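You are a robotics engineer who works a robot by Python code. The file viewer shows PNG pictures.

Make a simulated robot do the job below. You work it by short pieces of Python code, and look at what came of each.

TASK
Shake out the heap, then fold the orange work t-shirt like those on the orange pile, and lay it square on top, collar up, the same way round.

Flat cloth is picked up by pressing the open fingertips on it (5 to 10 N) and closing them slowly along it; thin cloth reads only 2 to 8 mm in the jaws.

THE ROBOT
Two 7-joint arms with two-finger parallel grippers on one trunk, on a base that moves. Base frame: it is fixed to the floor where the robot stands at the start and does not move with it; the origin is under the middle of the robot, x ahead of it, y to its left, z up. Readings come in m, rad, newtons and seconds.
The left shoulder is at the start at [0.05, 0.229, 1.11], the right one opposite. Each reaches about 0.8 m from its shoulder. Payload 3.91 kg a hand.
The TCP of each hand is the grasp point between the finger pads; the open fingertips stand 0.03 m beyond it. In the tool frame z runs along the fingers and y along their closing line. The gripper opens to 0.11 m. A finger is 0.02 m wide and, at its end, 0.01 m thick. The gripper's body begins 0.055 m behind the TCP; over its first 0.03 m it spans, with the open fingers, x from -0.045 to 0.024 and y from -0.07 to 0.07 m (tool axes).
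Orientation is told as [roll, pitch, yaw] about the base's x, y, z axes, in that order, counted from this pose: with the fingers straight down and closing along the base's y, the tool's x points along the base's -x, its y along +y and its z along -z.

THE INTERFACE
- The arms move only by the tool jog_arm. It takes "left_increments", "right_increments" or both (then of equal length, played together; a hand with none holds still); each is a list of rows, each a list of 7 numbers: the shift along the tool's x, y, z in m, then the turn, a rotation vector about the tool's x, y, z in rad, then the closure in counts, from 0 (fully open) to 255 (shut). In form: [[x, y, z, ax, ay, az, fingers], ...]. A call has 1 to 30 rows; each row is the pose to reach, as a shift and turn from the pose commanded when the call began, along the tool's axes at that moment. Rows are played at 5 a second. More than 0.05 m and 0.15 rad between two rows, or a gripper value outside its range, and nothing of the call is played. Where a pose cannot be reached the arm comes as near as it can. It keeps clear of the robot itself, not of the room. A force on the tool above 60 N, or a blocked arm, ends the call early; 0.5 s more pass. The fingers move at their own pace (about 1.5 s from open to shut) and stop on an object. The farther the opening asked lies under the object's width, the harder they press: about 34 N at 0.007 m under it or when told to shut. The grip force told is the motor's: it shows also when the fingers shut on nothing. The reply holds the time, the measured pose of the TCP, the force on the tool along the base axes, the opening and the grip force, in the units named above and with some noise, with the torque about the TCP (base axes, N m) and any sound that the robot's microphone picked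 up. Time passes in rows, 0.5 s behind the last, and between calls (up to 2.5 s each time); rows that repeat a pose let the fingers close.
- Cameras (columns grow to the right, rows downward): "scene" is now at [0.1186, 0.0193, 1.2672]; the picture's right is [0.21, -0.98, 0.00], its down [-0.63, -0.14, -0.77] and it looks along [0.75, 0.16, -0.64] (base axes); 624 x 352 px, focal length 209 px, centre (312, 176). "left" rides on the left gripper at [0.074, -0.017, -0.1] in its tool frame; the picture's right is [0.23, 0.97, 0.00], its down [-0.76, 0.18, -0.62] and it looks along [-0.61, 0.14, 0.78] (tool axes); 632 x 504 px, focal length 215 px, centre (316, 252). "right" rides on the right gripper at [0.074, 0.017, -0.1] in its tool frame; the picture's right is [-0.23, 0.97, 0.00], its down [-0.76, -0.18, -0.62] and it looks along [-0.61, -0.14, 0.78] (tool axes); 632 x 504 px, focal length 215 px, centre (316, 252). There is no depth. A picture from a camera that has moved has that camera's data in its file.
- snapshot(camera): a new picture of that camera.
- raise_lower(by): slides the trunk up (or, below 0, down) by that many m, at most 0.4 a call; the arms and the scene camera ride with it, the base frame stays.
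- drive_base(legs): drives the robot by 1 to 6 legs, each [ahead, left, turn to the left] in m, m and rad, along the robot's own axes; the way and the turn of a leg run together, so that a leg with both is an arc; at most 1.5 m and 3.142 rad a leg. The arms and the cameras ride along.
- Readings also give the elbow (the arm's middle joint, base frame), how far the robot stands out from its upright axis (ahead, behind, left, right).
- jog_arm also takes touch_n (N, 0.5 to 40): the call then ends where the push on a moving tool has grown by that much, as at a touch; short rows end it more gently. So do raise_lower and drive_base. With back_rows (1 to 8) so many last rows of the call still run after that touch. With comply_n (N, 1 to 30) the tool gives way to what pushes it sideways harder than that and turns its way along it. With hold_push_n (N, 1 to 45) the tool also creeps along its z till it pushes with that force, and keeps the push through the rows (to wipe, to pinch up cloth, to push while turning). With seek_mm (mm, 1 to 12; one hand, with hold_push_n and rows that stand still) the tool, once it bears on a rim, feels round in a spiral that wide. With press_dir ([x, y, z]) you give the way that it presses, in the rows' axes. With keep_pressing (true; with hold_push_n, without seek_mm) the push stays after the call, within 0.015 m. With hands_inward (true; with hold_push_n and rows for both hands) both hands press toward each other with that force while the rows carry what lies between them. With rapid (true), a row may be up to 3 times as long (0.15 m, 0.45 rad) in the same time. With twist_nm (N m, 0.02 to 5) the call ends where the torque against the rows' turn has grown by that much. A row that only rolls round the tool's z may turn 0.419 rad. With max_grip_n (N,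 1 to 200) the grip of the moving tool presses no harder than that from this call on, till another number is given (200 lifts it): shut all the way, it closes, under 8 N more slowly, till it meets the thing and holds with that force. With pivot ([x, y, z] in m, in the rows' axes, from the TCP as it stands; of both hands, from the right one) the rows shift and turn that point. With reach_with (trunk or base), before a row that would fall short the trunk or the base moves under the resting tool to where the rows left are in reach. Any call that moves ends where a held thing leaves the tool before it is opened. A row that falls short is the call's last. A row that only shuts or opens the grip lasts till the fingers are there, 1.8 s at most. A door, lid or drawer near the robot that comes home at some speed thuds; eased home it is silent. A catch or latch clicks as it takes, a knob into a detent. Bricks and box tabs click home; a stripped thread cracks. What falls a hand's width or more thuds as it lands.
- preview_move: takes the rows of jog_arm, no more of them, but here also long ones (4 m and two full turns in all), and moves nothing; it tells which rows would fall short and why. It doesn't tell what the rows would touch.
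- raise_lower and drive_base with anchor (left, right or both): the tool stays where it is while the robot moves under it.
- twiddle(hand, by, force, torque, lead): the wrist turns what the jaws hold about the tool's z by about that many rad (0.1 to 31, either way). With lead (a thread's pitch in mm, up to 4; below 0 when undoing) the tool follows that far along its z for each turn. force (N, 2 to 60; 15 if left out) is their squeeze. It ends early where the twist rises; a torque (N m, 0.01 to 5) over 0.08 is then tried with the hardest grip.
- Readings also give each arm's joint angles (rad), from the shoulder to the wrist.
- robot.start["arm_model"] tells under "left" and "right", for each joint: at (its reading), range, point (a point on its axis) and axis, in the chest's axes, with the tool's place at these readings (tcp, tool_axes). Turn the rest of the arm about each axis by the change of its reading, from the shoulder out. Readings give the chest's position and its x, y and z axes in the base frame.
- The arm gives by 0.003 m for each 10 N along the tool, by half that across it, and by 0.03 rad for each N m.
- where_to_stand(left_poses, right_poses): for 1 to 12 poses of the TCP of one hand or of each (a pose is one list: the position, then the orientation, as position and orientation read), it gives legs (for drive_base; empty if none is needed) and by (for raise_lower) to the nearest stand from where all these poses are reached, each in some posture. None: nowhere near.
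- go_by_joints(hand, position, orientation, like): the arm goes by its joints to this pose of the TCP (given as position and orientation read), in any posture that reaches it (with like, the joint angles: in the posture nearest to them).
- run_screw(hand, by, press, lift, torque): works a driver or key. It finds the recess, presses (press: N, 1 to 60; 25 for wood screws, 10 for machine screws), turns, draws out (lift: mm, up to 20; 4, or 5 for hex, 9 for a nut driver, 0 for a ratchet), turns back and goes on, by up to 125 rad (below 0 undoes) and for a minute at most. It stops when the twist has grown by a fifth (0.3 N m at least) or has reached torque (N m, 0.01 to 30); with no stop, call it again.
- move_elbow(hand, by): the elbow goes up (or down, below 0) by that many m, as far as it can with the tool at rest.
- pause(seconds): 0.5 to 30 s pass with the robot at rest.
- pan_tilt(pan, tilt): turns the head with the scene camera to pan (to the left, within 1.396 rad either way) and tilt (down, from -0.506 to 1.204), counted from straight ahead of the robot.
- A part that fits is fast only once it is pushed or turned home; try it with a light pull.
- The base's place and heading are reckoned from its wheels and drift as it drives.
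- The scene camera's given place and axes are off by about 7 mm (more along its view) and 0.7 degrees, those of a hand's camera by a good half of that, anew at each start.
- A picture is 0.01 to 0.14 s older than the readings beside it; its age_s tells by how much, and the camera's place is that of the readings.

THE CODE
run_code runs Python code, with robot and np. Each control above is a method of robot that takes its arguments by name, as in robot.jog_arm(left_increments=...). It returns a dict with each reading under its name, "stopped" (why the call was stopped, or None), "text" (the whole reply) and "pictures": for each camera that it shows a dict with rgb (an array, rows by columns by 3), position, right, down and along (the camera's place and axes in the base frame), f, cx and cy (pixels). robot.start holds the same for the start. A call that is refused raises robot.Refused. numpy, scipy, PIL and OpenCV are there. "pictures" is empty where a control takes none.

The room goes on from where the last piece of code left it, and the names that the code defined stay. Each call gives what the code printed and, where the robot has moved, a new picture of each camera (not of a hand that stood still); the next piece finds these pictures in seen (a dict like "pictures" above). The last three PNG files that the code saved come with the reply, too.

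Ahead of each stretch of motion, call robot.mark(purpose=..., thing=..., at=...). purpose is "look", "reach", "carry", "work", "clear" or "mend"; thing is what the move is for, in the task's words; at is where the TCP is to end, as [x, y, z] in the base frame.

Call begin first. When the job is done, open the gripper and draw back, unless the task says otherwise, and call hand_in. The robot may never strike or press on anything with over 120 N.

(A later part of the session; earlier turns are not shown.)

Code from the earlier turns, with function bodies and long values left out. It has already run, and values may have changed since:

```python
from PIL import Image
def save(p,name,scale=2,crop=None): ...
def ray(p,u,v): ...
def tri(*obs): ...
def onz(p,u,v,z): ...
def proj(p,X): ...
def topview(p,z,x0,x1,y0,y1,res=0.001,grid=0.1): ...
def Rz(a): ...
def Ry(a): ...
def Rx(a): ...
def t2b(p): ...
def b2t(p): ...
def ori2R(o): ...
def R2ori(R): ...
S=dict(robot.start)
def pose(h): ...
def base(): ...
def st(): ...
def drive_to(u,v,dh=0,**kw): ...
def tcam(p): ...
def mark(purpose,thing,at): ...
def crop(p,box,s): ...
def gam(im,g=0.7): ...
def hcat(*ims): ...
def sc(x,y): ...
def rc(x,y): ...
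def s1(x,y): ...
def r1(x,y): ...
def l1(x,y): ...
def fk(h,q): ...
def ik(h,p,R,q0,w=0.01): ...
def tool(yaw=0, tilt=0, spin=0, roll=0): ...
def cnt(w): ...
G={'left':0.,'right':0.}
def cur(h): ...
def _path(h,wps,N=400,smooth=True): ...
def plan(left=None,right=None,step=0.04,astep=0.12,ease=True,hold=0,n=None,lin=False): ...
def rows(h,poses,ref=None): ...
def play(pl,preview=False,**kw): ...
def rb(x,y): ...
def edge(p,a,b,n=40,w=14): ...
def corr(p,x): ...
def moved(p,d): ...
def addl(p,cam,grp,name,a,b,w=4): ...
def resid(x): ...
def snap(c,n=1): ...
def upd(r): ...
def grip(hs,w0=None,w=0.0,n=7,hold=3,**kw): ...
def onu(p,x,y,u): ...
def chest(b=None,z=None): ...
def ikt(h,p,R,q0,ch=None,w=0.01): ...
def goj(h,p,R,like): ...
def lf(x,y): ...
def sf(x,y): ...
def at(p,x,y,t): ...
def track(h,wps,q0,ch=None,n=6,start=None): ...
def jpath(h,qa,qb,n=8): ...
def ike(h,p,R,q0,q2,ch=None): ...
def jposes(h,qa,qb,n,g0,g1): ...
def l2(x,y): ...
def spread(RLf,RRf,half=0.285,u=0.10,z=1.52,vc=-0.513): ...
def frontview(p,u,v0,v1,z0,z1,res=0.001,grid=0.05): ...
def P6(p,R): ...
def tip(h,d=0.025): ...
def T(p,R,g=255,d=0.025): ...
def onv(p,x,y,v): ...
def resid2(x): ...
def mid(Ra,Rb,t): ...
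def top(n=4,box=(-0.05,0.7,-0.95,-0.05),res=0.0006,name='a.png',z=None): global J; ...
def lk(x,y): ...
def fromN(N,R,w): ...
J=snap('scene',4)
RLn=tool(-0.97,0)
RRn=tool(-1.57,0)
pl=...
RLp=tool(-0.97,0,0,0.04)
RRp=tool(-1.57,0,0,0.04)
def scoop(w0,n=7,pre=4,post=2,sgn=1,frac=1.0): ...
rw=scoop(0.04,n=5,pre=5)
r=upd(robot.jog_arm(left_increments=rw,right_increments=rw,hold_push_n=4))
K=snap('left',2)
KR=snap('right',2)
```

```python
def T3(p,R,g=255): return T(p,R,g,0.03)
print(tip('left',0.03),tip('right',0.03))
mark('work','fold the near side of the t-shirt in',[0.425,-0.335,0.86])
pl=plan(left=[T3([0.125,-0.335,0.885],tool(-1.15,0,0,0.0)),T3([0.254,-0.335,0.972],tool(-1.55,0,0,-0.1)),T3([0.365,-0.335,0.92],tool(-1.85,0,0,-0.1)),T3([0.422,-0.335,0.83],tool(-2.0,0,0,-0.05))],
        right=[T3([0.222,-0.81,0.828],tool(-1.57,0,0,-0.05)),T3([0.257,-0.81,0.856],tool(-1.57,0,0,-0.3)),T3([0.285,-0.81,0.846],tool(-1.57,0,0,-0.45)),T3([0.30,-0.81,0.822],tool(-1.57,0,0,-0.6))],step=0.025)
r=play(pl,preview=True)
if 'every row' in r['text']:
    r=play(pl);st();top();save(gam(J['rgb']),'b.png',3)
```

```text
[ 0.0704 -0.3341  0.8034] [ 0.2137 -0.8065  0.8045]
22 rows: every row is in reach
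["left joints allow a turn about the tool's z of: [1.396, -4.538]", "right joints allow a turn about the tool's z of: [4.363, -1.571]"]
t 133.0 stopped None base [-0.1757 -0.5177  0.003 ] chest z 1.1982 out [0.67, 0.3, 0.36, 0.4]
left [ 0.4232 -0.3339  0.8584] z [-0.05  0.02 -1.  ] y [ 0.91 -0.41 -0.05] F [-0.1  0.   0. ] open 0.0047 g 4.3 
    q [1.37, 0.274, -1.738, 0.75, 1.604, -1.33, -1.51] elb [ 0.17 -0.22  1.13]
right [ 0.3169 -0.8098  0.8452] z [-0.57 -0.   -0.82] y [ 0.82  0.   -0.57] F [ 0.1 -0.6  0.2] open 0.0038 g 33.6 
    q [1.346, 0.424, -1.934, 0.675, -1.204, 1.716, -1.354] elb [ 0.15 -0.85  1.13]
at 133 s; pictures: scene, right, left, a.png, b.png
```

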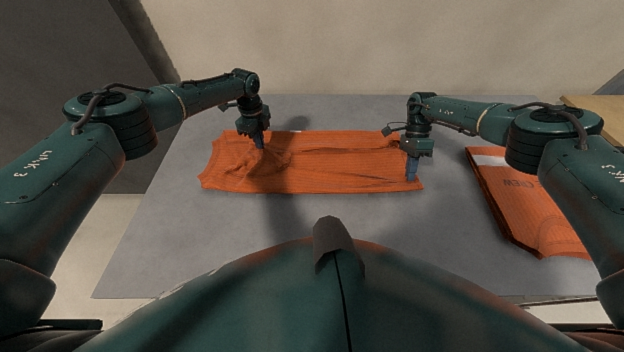

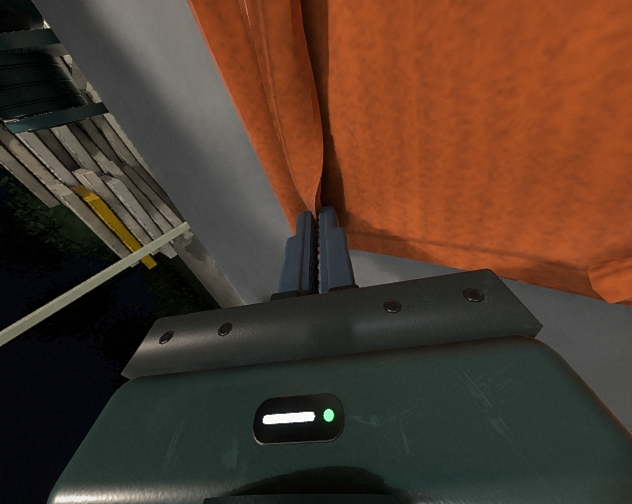

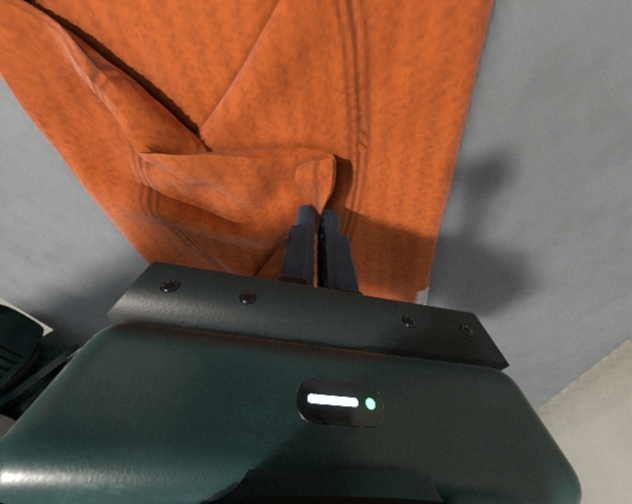

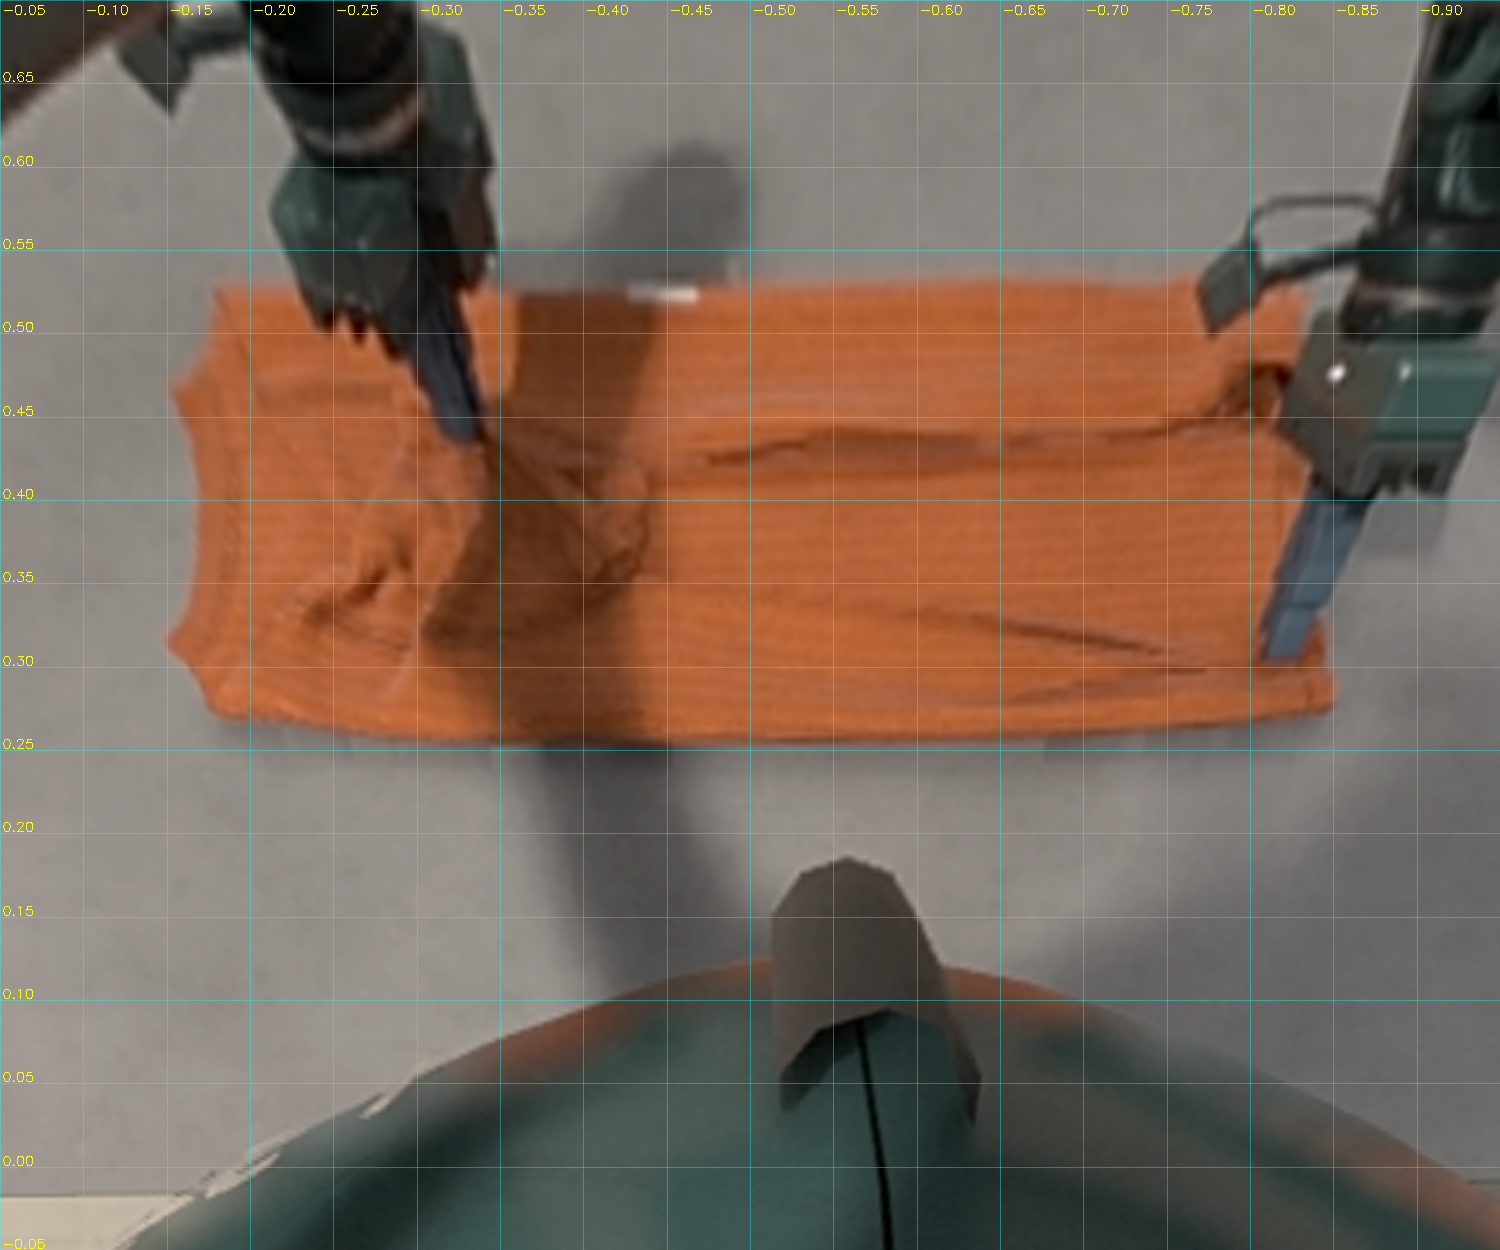

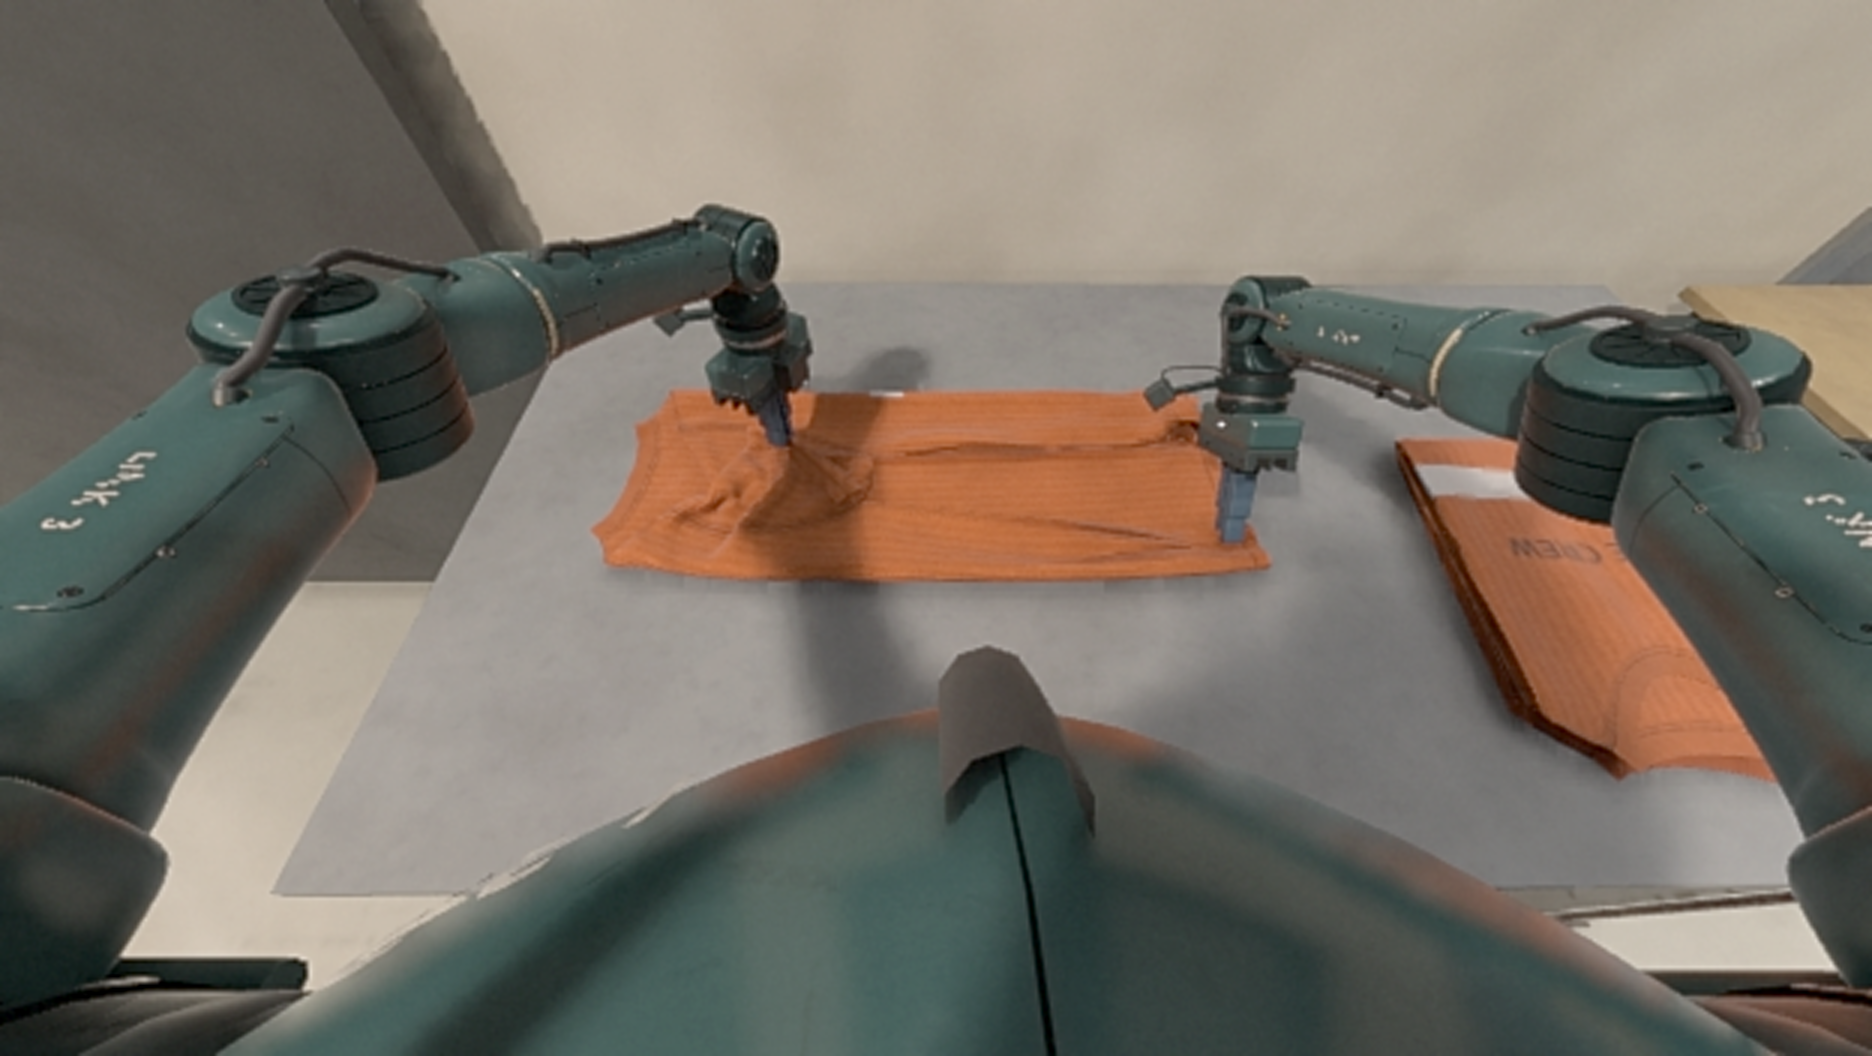

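```python
mark('clear','near side of the t-shirt',[0.38,-0.27,0.95])
r=grip(['left','right'],w=0.035,n=2,hold=1)
pl0,Rl0=cur('left');pr0,Rr0=cur('right')
pl=plan(left=[(pl0+[0.004,0,0.04],Rl0,cnt(0.035)),([0.40,-0.25,0.96],tool(-1.6,0,0,0.15),cnt(0.045))],
        right=[(pr0-0.04*Rr0[:,2],Rr0,cnt(0.035)),([0.33,-0.80,0.95],tool(-1.57,0,0,0.0),cnt(0.045))],step=0.03)
r=play(pl,preview=True)
if 'every row' in r['text']:
    r=play(pl);st();top(box=(0.15,0.65,-0.9,-0.1),res=0.0005)
    K=snap('left',3);KR=snap('right',3)
    Image.fromarray(gam(hcat(crop(K,(60,0,560,300),2)[::-1,::-1],crop(KR,(120,0,560,300),2)[::-1,::-1]),0.8)).save('b.png')
```

```text
8 rows: every row is in reach
["left joints allow a turn about the tool's z of: [1.92, -3.84]", "right joints allow a turn about the tool's z of: [3.84, -2.094]"]
t 136.2 stopped None base [-0.1766 -0.5125  0.003 ] chest z 1.1984 out [0.62, 0.3, 0.49, 0.52]
left [ 0.4007 -0.2502  0.96  ] z [ 0.15  0.   -0.99] y [ 0.99 -0.03  0.15] F [-0.   0.2 -0.2] open 0.0437 g 0.1 
    q [1.585, 0.719, -1.761, 1.337, 1.534, -1.276, -0.974] elb [ 0.12 -0.1   1.2 ]
right [ 0.3301 -0.7997  0.9479] z [ 0. -0. -1.] y [1.   0.01 0.  ] F [ 0.2 -0.3 -0.1] open 0.0437 g 0.1 
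    q [1.691, 0.85, -1.939, 1.552, -1.485, 1.297, -0.897] elb [ 0.09 -0.97  1.22]
at 136 s; pictures: scene, right, left, a.png, b.png
```

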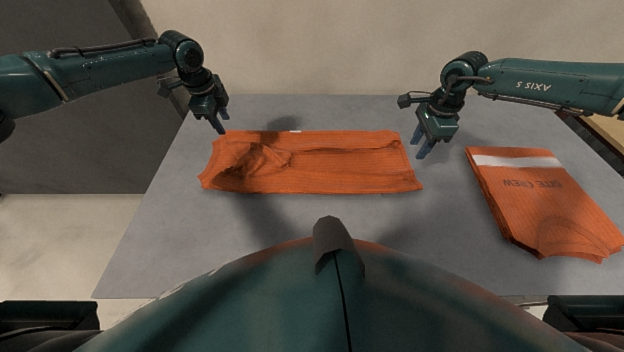

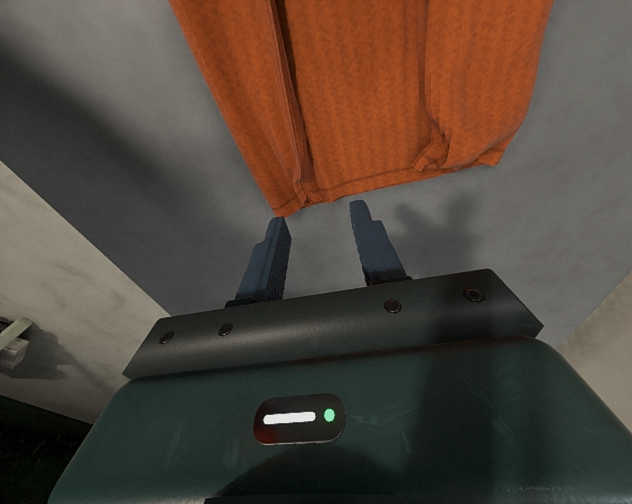

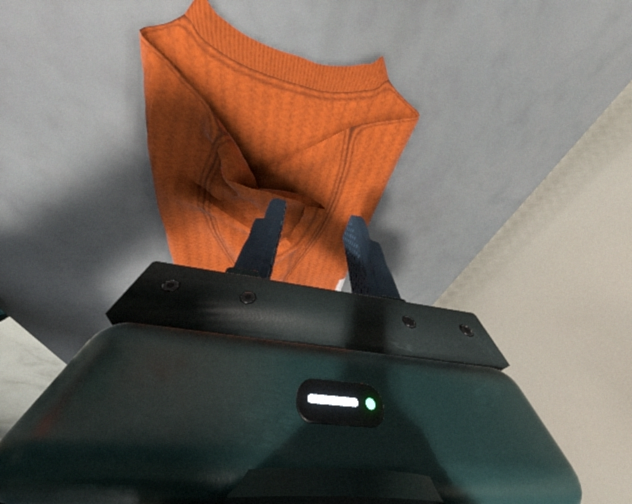

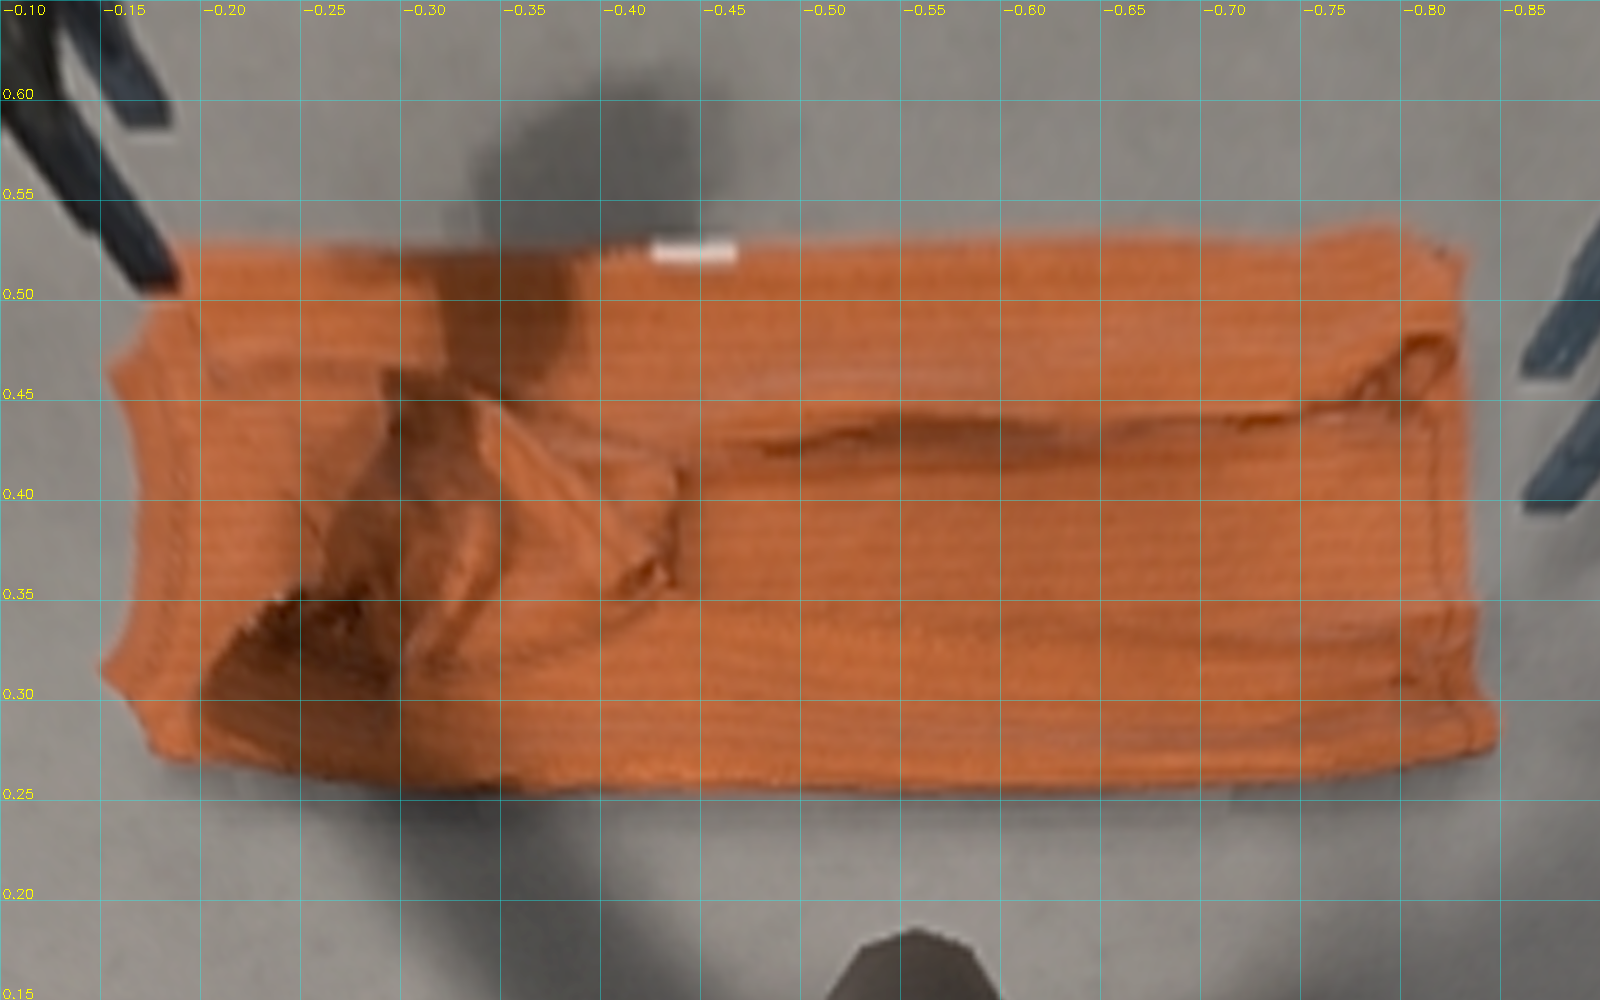

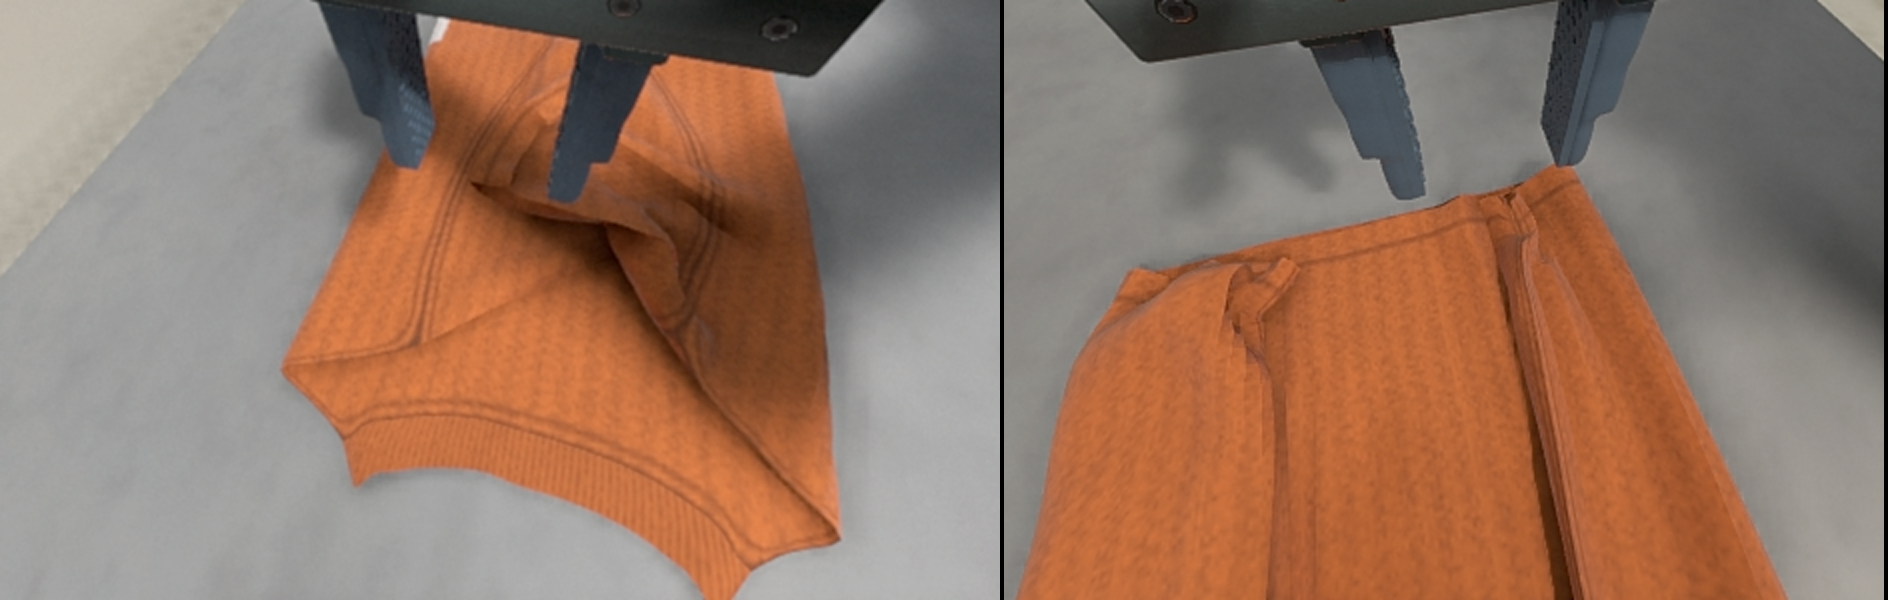

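```python
JP=J
mark('reach','near edge of the folded t-shirt',[0.28,-0.31,0.84])
RLd2=tool(0,0);RRd2=tool(-np.pi+0.001,0)
pl=plan(left=[([0.33,-0.28,0.935],tool(-0.7,0),cnt(0.09)),([0.28,-0.31,0.885],RLd2,cnt(0.10)),([0.28,-0.31,0.85],RLd2,cnt(0.10))],
        right=[([0.30,-0.75,0.93],tool(-2.45,0),cnt(0.09)),([0.279,-0.70,0.885],RRd2,cnt(0.10)),([0.279,-0.70,0.85],RRd2,cnt(0.10))],step=0.025,astep=0.135)
r=play(pl,preview=True)
if 'every row' in r['text']:
    r=play(pl);st()
    play(plan(left=[([0.12,-0.31,0.838],RLd2,cnt(0.10))],right=[([0.12,-0.70,0.838],RRd2,cnt(0.10))],step=0.02),preview=True)
```

```text
15 rows: every row is in reach
["left joints allow a turn about the tool's z of: [4.014, -2.094]", "right joints allow a turn about the tool's z of: [1.92, -4.014]"]
t 139.6 stopped None base [-0.1768 -0.5125  0.003 ] chest z 1.1966 out [0.55, 0.3, 0.49, 0.48]
left [ 0.2809 -0.3108  0.8496] z [-0. -0. -1.] y [ 0.  1. -0.] F [-0.1 -0.1  0.2] open 0.0988 g 0.1 
    q [1.421, 0.74, -1.869, 1.672, 1.412, -1.185, 0.976] elb [ 0.11 -0.09  1.16]
right [ 0.2792 -0.7004  0.8504] z [ 0.  0. -1.] y [-0. -1. -0.] F [ 0.2 -0.5  0.1] open 0.0986 g 0.0 
    q [1.538, 0.663, -2.033, 1.681, -1.655, 1.089, 1.047] elb [ 0.13 -0.92  1.18]
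10 rows: every row is in reach
at 140 s; pictures: scene, right, left
```

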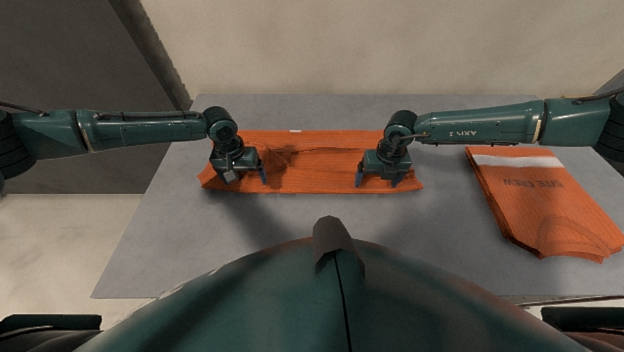

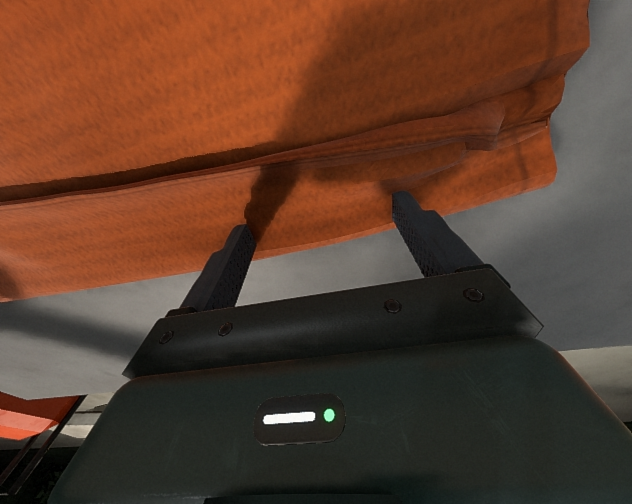

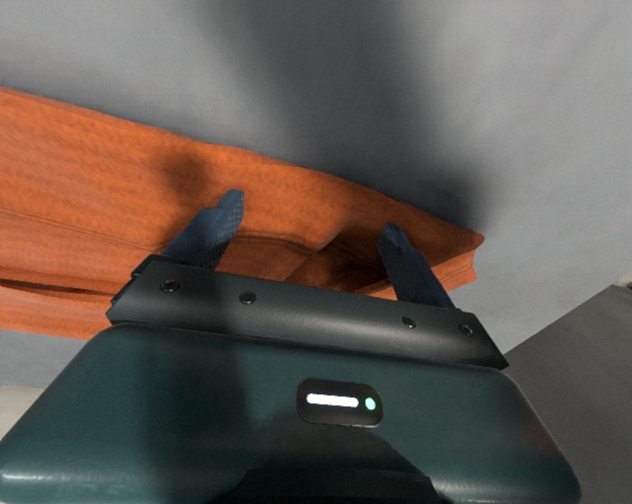

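```python
mark('work','slide the folded t-shirt toward the table edge',[0.12,-0.31,0.837])
pl0,Rl0=cur('left');pr0,Rr0=cur('right')
pl=plan(left=[(pl0+[-0.16,0,0],Rl0,G['left'])],right=[(pr0+[-0.16,0,0],Rr0,G['right'])],step=0.014)
pl={'left':[(pl0,Rl0,G['left'])]*7+pl['left'],'right':[(pr0,Rr0,G['right'])]*7+pl['right']}
r=play(pl,hold_push_n=4);st();top(box=(0.0,0.55,-0.9,-0.1),res=0.0005)
```

```text
["left joints allow a turn about the tool's z of: [4.538, -1.745]", "right joints allow a turn about the tool's z of: [1.571, -4.712]"]
t 144.0 stopped None base [-0.1767 -0.5124  0.003 ] chest z 1.1967 out [0.39, 0.3, 0.54, 0.52]
left [ 0.1206 -0.3118  0.8352] z [ 0.  0. -1.] y [-0.  1.  0.] F [1.2 0.1 3. ] open 0.0988 g 0.9 
    q [1.297, 0.97, -1.944, 2.238, 1.049, -1.216, 1.393] elb [ 0.05 -0.04  1.14]
right [ 0.1186 -0.6998  0.8363] z [ 0.  0. -1.] y [-0. -1.  0.] F [ 1.9 -0.2  2.9] open 0.0986 g 0.1 
    q [1.456, 0.852, -2.126, 2.239, -2.065, 1.134, 1.524] elb [ 0.09 -0.97  1.16]
at 144 s; pictures: scene, right, left, a.png
```

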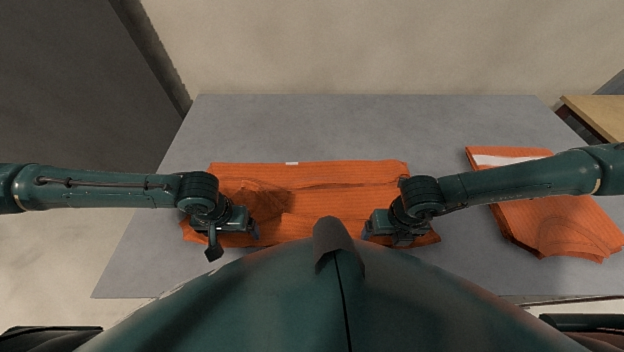

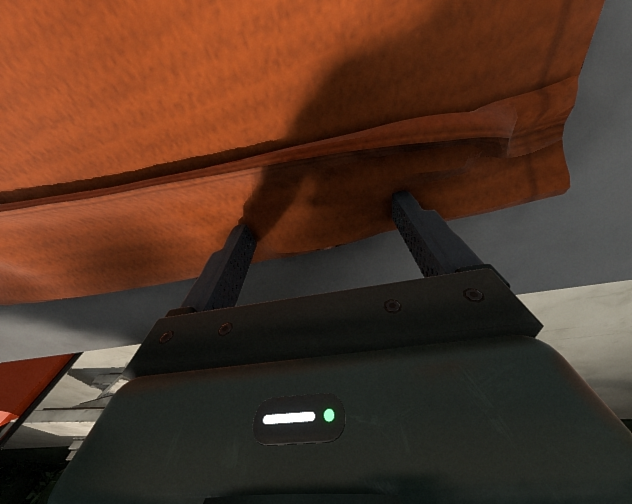

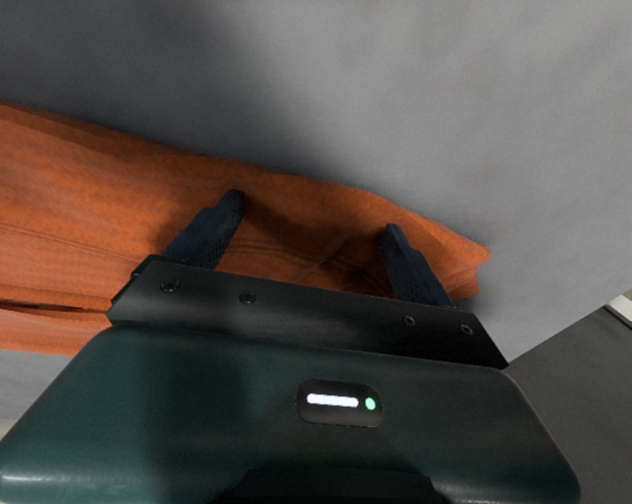

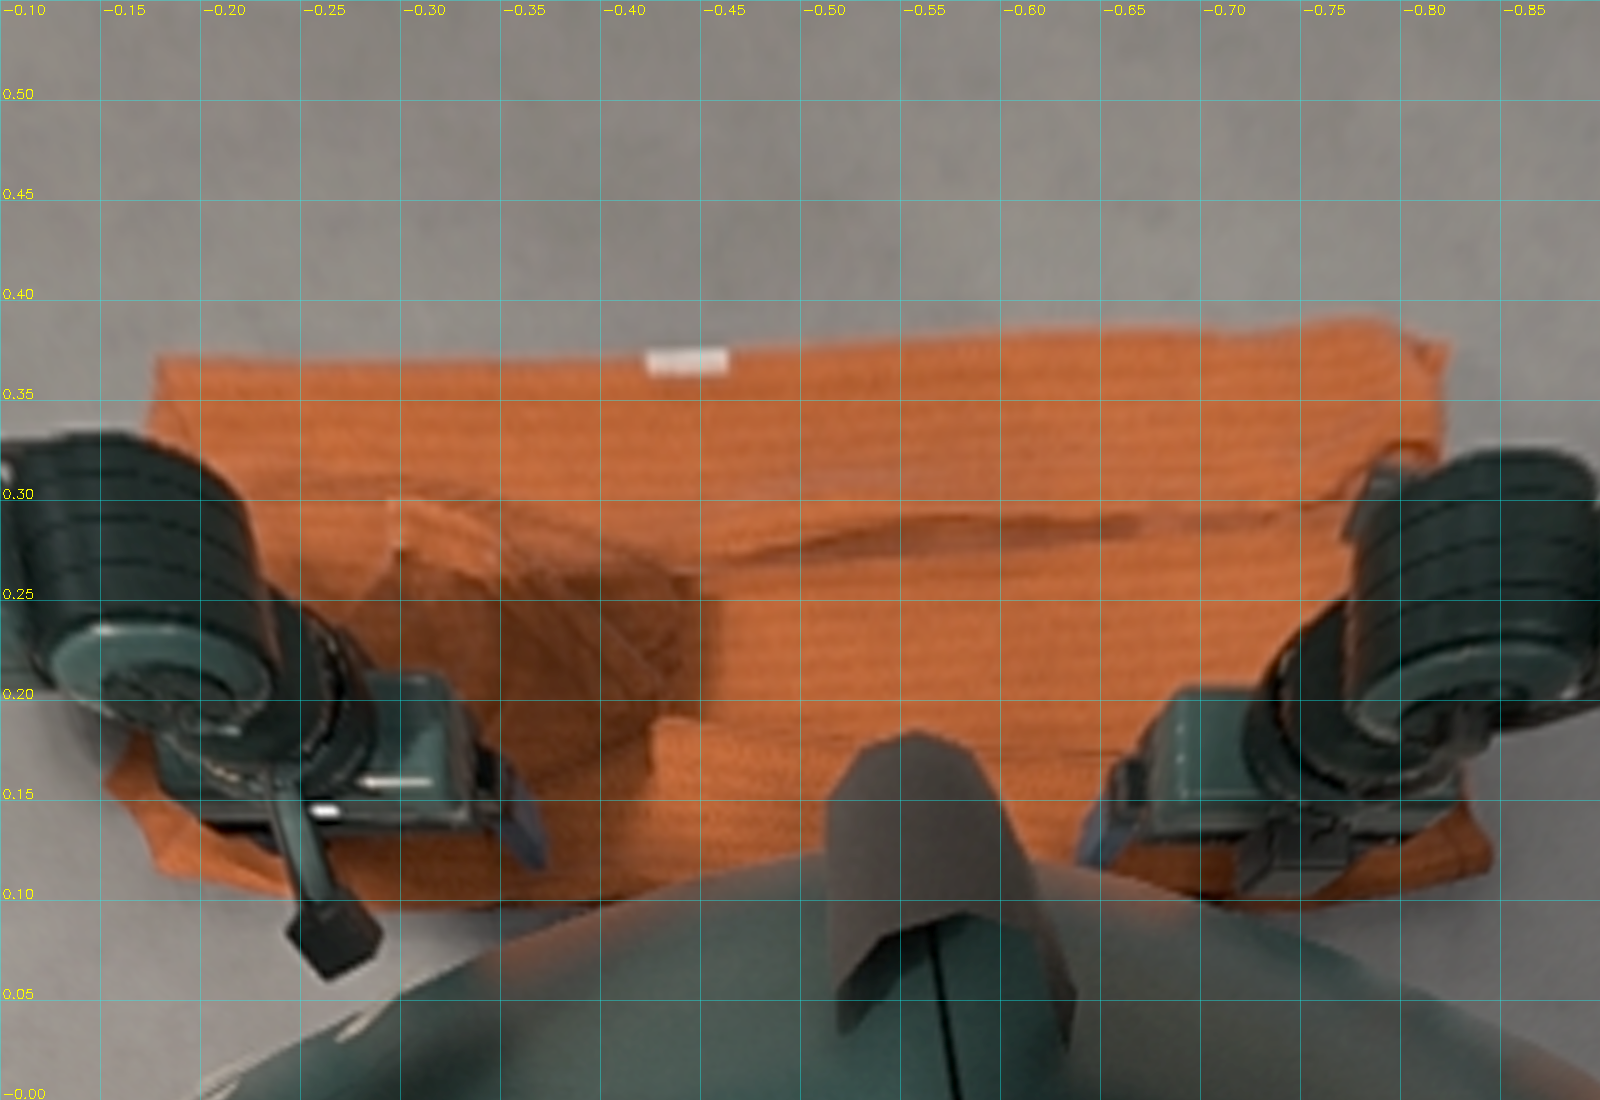

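```python
mark('reach','hem corners of the t-shirt',[0.145,-0.824,0.835])
pl0,Rl0=cur('left');pr0,Rr0=cur('right')
r=play(plan(left=[(pl0+[0,0,0.04],Rl0,G['left']),([0.15,-0.42,0.91],Rl0,cnt(0.07))],right=[(pr0+[0,0,0.04],Rr0,G['right']),([0.27,-0.69,0.91],Rr0,cnt(0.07))],step=0.035))
r=drive_to(-0.178,-0.665);print(r['stopped'],base())
RLh_=tool(0,0,0,0.04);RRh_=tool(-np.pi+0.001,0,0,-0.04)
pl=plan(left=[([0.145,-0.76,0.90],Rl0,cnt(0.05)),([0.145,-0.823,0.875],RLh_,cnt(0.046))],right=[([0.34,-0.81,0.90],Rr0,cnt(0.05)),([0.345,-0.806,0.875],RRh_,cnt(0.046))],step=0.03)
r=play(pl,preview=True)
if 'every row' in r['text']:
    r=play(pl);st()
    K=snap('left',4);KR=snap('right',4)
    Image.fromarray(gam(hcat(topview(K,0.807,0.06,0.24,-0.90,-0.74,0.00025,0.01),topview(KR,0.807,0.25,0.43,-0.88,-0.72,0.00025,0.01)),0.7)).save('a.png')
```

```text
["left joints allow a turn about the tool's z of: [4.538, -1.396]", "right joints allow a turn about the tool's z of: [1.92, -4.014]"]
None [-0.1787 -0.6687 -0.003 ]
10 rows: every row is in reach
["left joints allow a turn about the tool's z of: [4.712, -1.396]", "right joints allow a turn about the tool's z of: [2.094, -3.84]"]
t 150.7 stopped None base [-0.1787 -0.669  -0.003 ] chest z 1.1982 out [0.62, 0.3, 0.3, 0.42]
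left [ 0.1451 -0.8228  0.8748] z [-0.    0.04 -1.  ] y [0.   1.   0.04] F [ 0.1 -0.  -0.1] open 0.0463 g 0.0 
    q [1.307, -0.241, -1.756, 1.388, 1.347, -1.45, 1.67] elb [ 0.16 -0.53  1.12]
right [ 0.3448 -0.806   0.8746] z [-0.    0.04 -1.  ] y [ 0.   -1.   -0.04] F [ 0.2 -0.4 -0.2] open 0.0464 g 0.0 
    q [1.492, 0.461, -1.885, 1.354, -1.541, 1.185, 0.89] elb [ 0.15 -1.02  1.17]
at 151 s; pictures: scene, right, left, a.png
```

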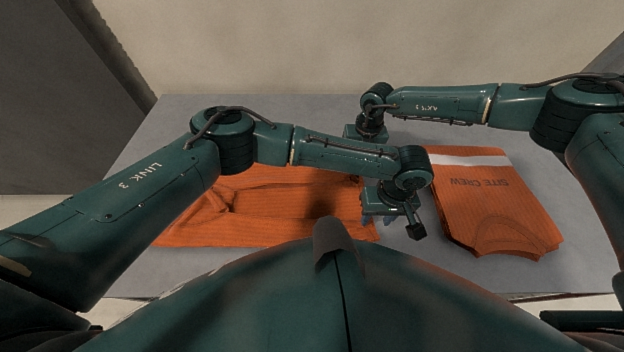

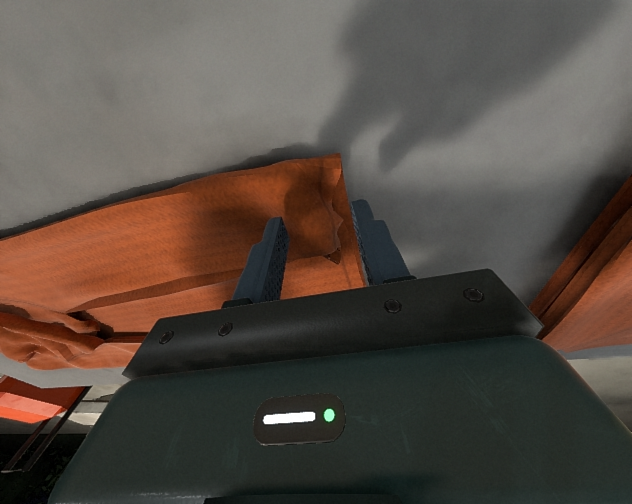

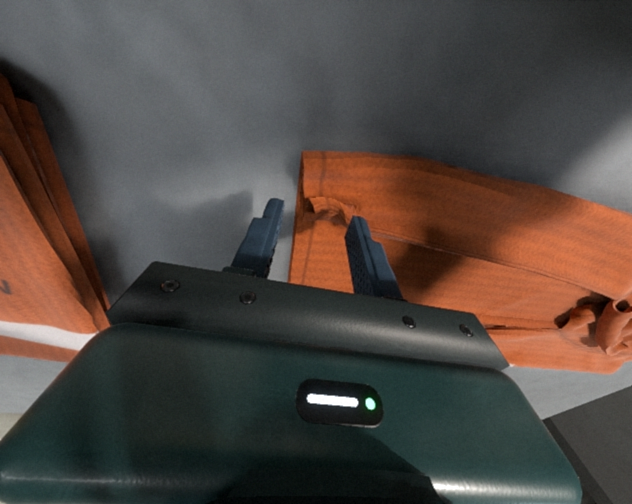

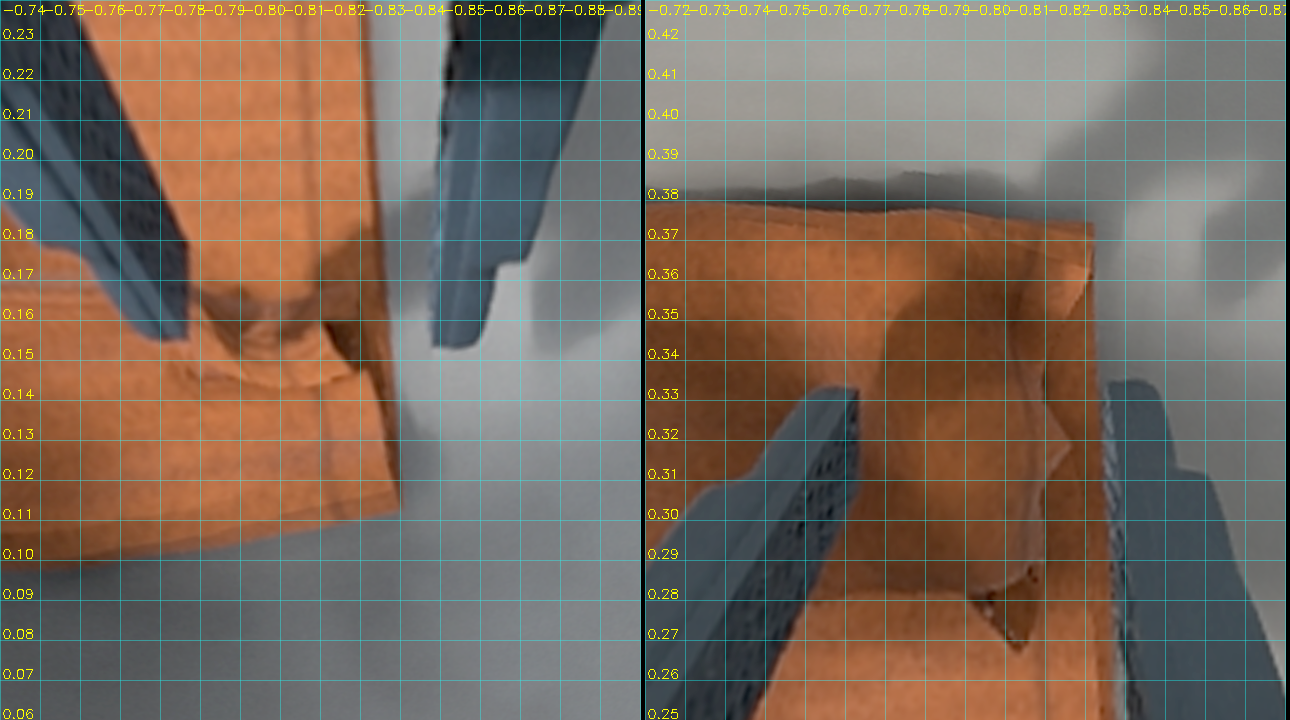

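```python
r=play(plan(left=[([0.135,-0.811,0.843],RLh_,cnt(0.046))],right=[([0.345,-0.815,0.843],RRh_,cnt(0.046))],step=0.012))
mark('work','pinch the hem corners of the t-shirt',[0.135,-0.79,0.836])
def scoop(w0,n=5,pre=5,post=3,sgn=1,wf=0.008):
    rw=[[0,0,0,0,0,0,cnt(w0)]]*pre
    for i in range(n):
        t=(i+1)/n;w=w0+(wf+0.007-w0)*t
        rw.append([0,sgn*(w0-w)/2,0,0,0,0,cnt(w)])
    return rw+[[0,sgn*(w0-wf)/2,0,0,0,0,255.]]*post
r=upd(robot.jog_arm(left_increments=scoop(0.046,4,sgn=1),right_increments=scoop(0.046,4,sgn=-1),hold_push_n=5));G['left']=G['right']=255;st()
K=snap('left',2);KR=snap('right',2)
Image.fromarray(gam(hcat(crop(K,(200,100,440,300),3)[::-1,::-1],crop(KR,(200,100,440,300),3)[::-1,::-1]),0.7)).save('b.png')
```

```text
["left joints allow a turn about the tool's z of: [4.712, -1.745]", "right joints allow a turn about the tool's z of: [2.094, -3.84]"]
t 154.9 stopped None base [-0.1786 -0.6691 -0.003 ] chest z 1.1982 out [0.62, 0.3, 0.3, 0.41]
left [ 0.1345 -0.793   0.8367] z [ 0.01  0.04 -1.  ] y [-0.    1.    0.04] F [ 0.4 -1.3  4.4] open 0.007 g 23.2 
    q [1.246, -0.154, -1.822, 1.485, 1.26, -1.395, 1.721] elb [ 0.16 -0.51  1.1 ]
right [ 0.3457 -0.7965  0.8398] z [ 0.01  0.04 -1.  ] y [-0.   -1.   -0.04] F [-0.4 -2.   5.8] open 0.0049 g 4.6 
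    q [1.422, 0.412, -1.895, 1.285, -1.576, 1.129, 0.89] elb [ 0.16 -1.01  1.15]
at 155 s; pictures: scene, right, left, b.png
```

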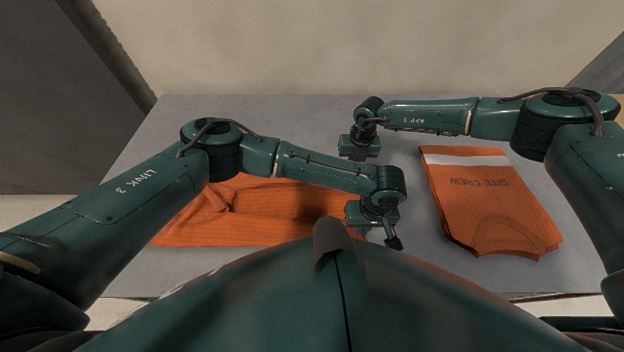

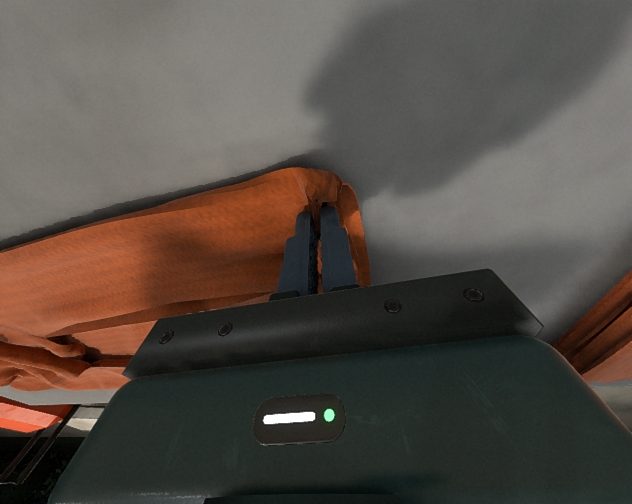

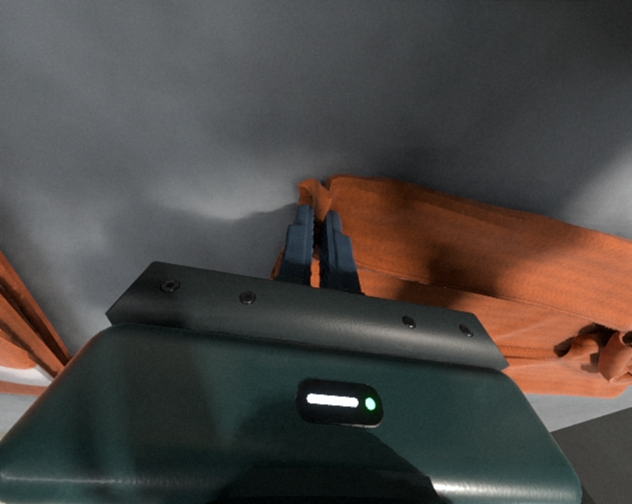

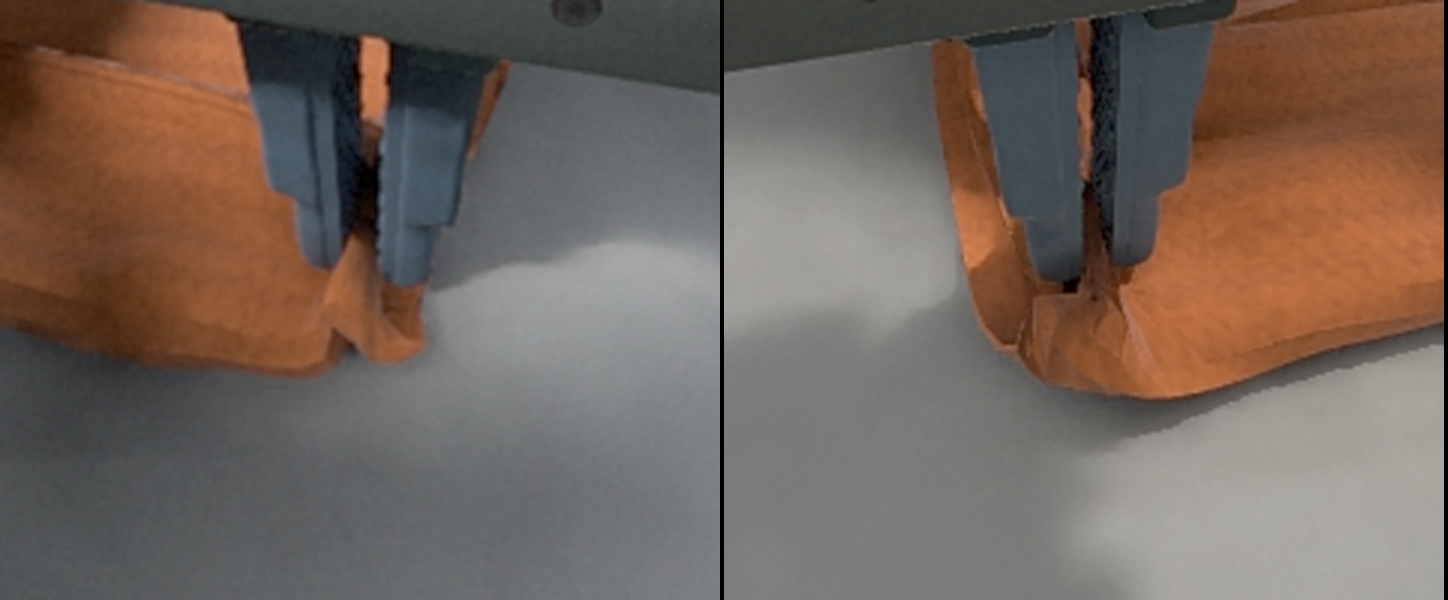

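```python
mark('work','fold the hem of the t-shirt up to the shoulders',[0.135,-0.83,0.89])
tl=tip('left',0.03);tr=tip('right',0.03)
RLi=tool(0,0,0,-0.15);RRi=tool(-np.pi+0.001,0,0,0.0)
r=play(plan(left=[T3([0.133,-0.795,0.83],RLh_),T3([0.132,-0.83,0.86],RLi)],right=[T3([0.346,-0.798,0.832],RRh_),T3([0.347,-0.835,0.86],RRi)],step=0.02));st()
K=snap('left',2);KR=snap('right',2)
Image.fromarray(gam(hcat(crop(K,(170,70,470,300),3)[::-1,::-1],crop(KR,(170,70,470,300),3)[::-1,::-1]),0.7)).save('b.png')
J=snap('scene',3);Image.fromarray(gam(crop(J,(280,110,440,260),7),0.8)).save('a.png')
```

```text
["left joints allow a turn about the tool's z of: [4.712, -1.745]", "right joints allow a turn about the tool's z of: [2.094, -3.84]"]
t 156.5 stopped None base [-0.1787 -0.669  -0.003 ] chest z 1.1982 out [0.62, 0.3, 0.3, 0.44]
left [ 0.1329 -0.8243  0.8878] z [-0.   -0.15 -0.99] y [-0.    0.99 -0.15] F [ 0.3  0.2 -0.4] open 0.0068 g 23.1 
    q [1.276, -0.115, -1.698, 1.585, 1.251, -1.335, 1.74] elb [ 0.16 -0.5   1.11]
right [ 0.347  -0.8345  0.8874] z [-0.01  0.   -1.  ] y [ 0. -1. -0.] F [ 0.1 -0.  -0.2] open 0.0027 g 34.2 
    q [1.517, 0.517, -1.88, 1.375, -1.545, 1.232, 0.853] elb [ 0.15 -1.04  1.18]
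at 157 s; pictures: scene, right, left, b.png, a.png
```

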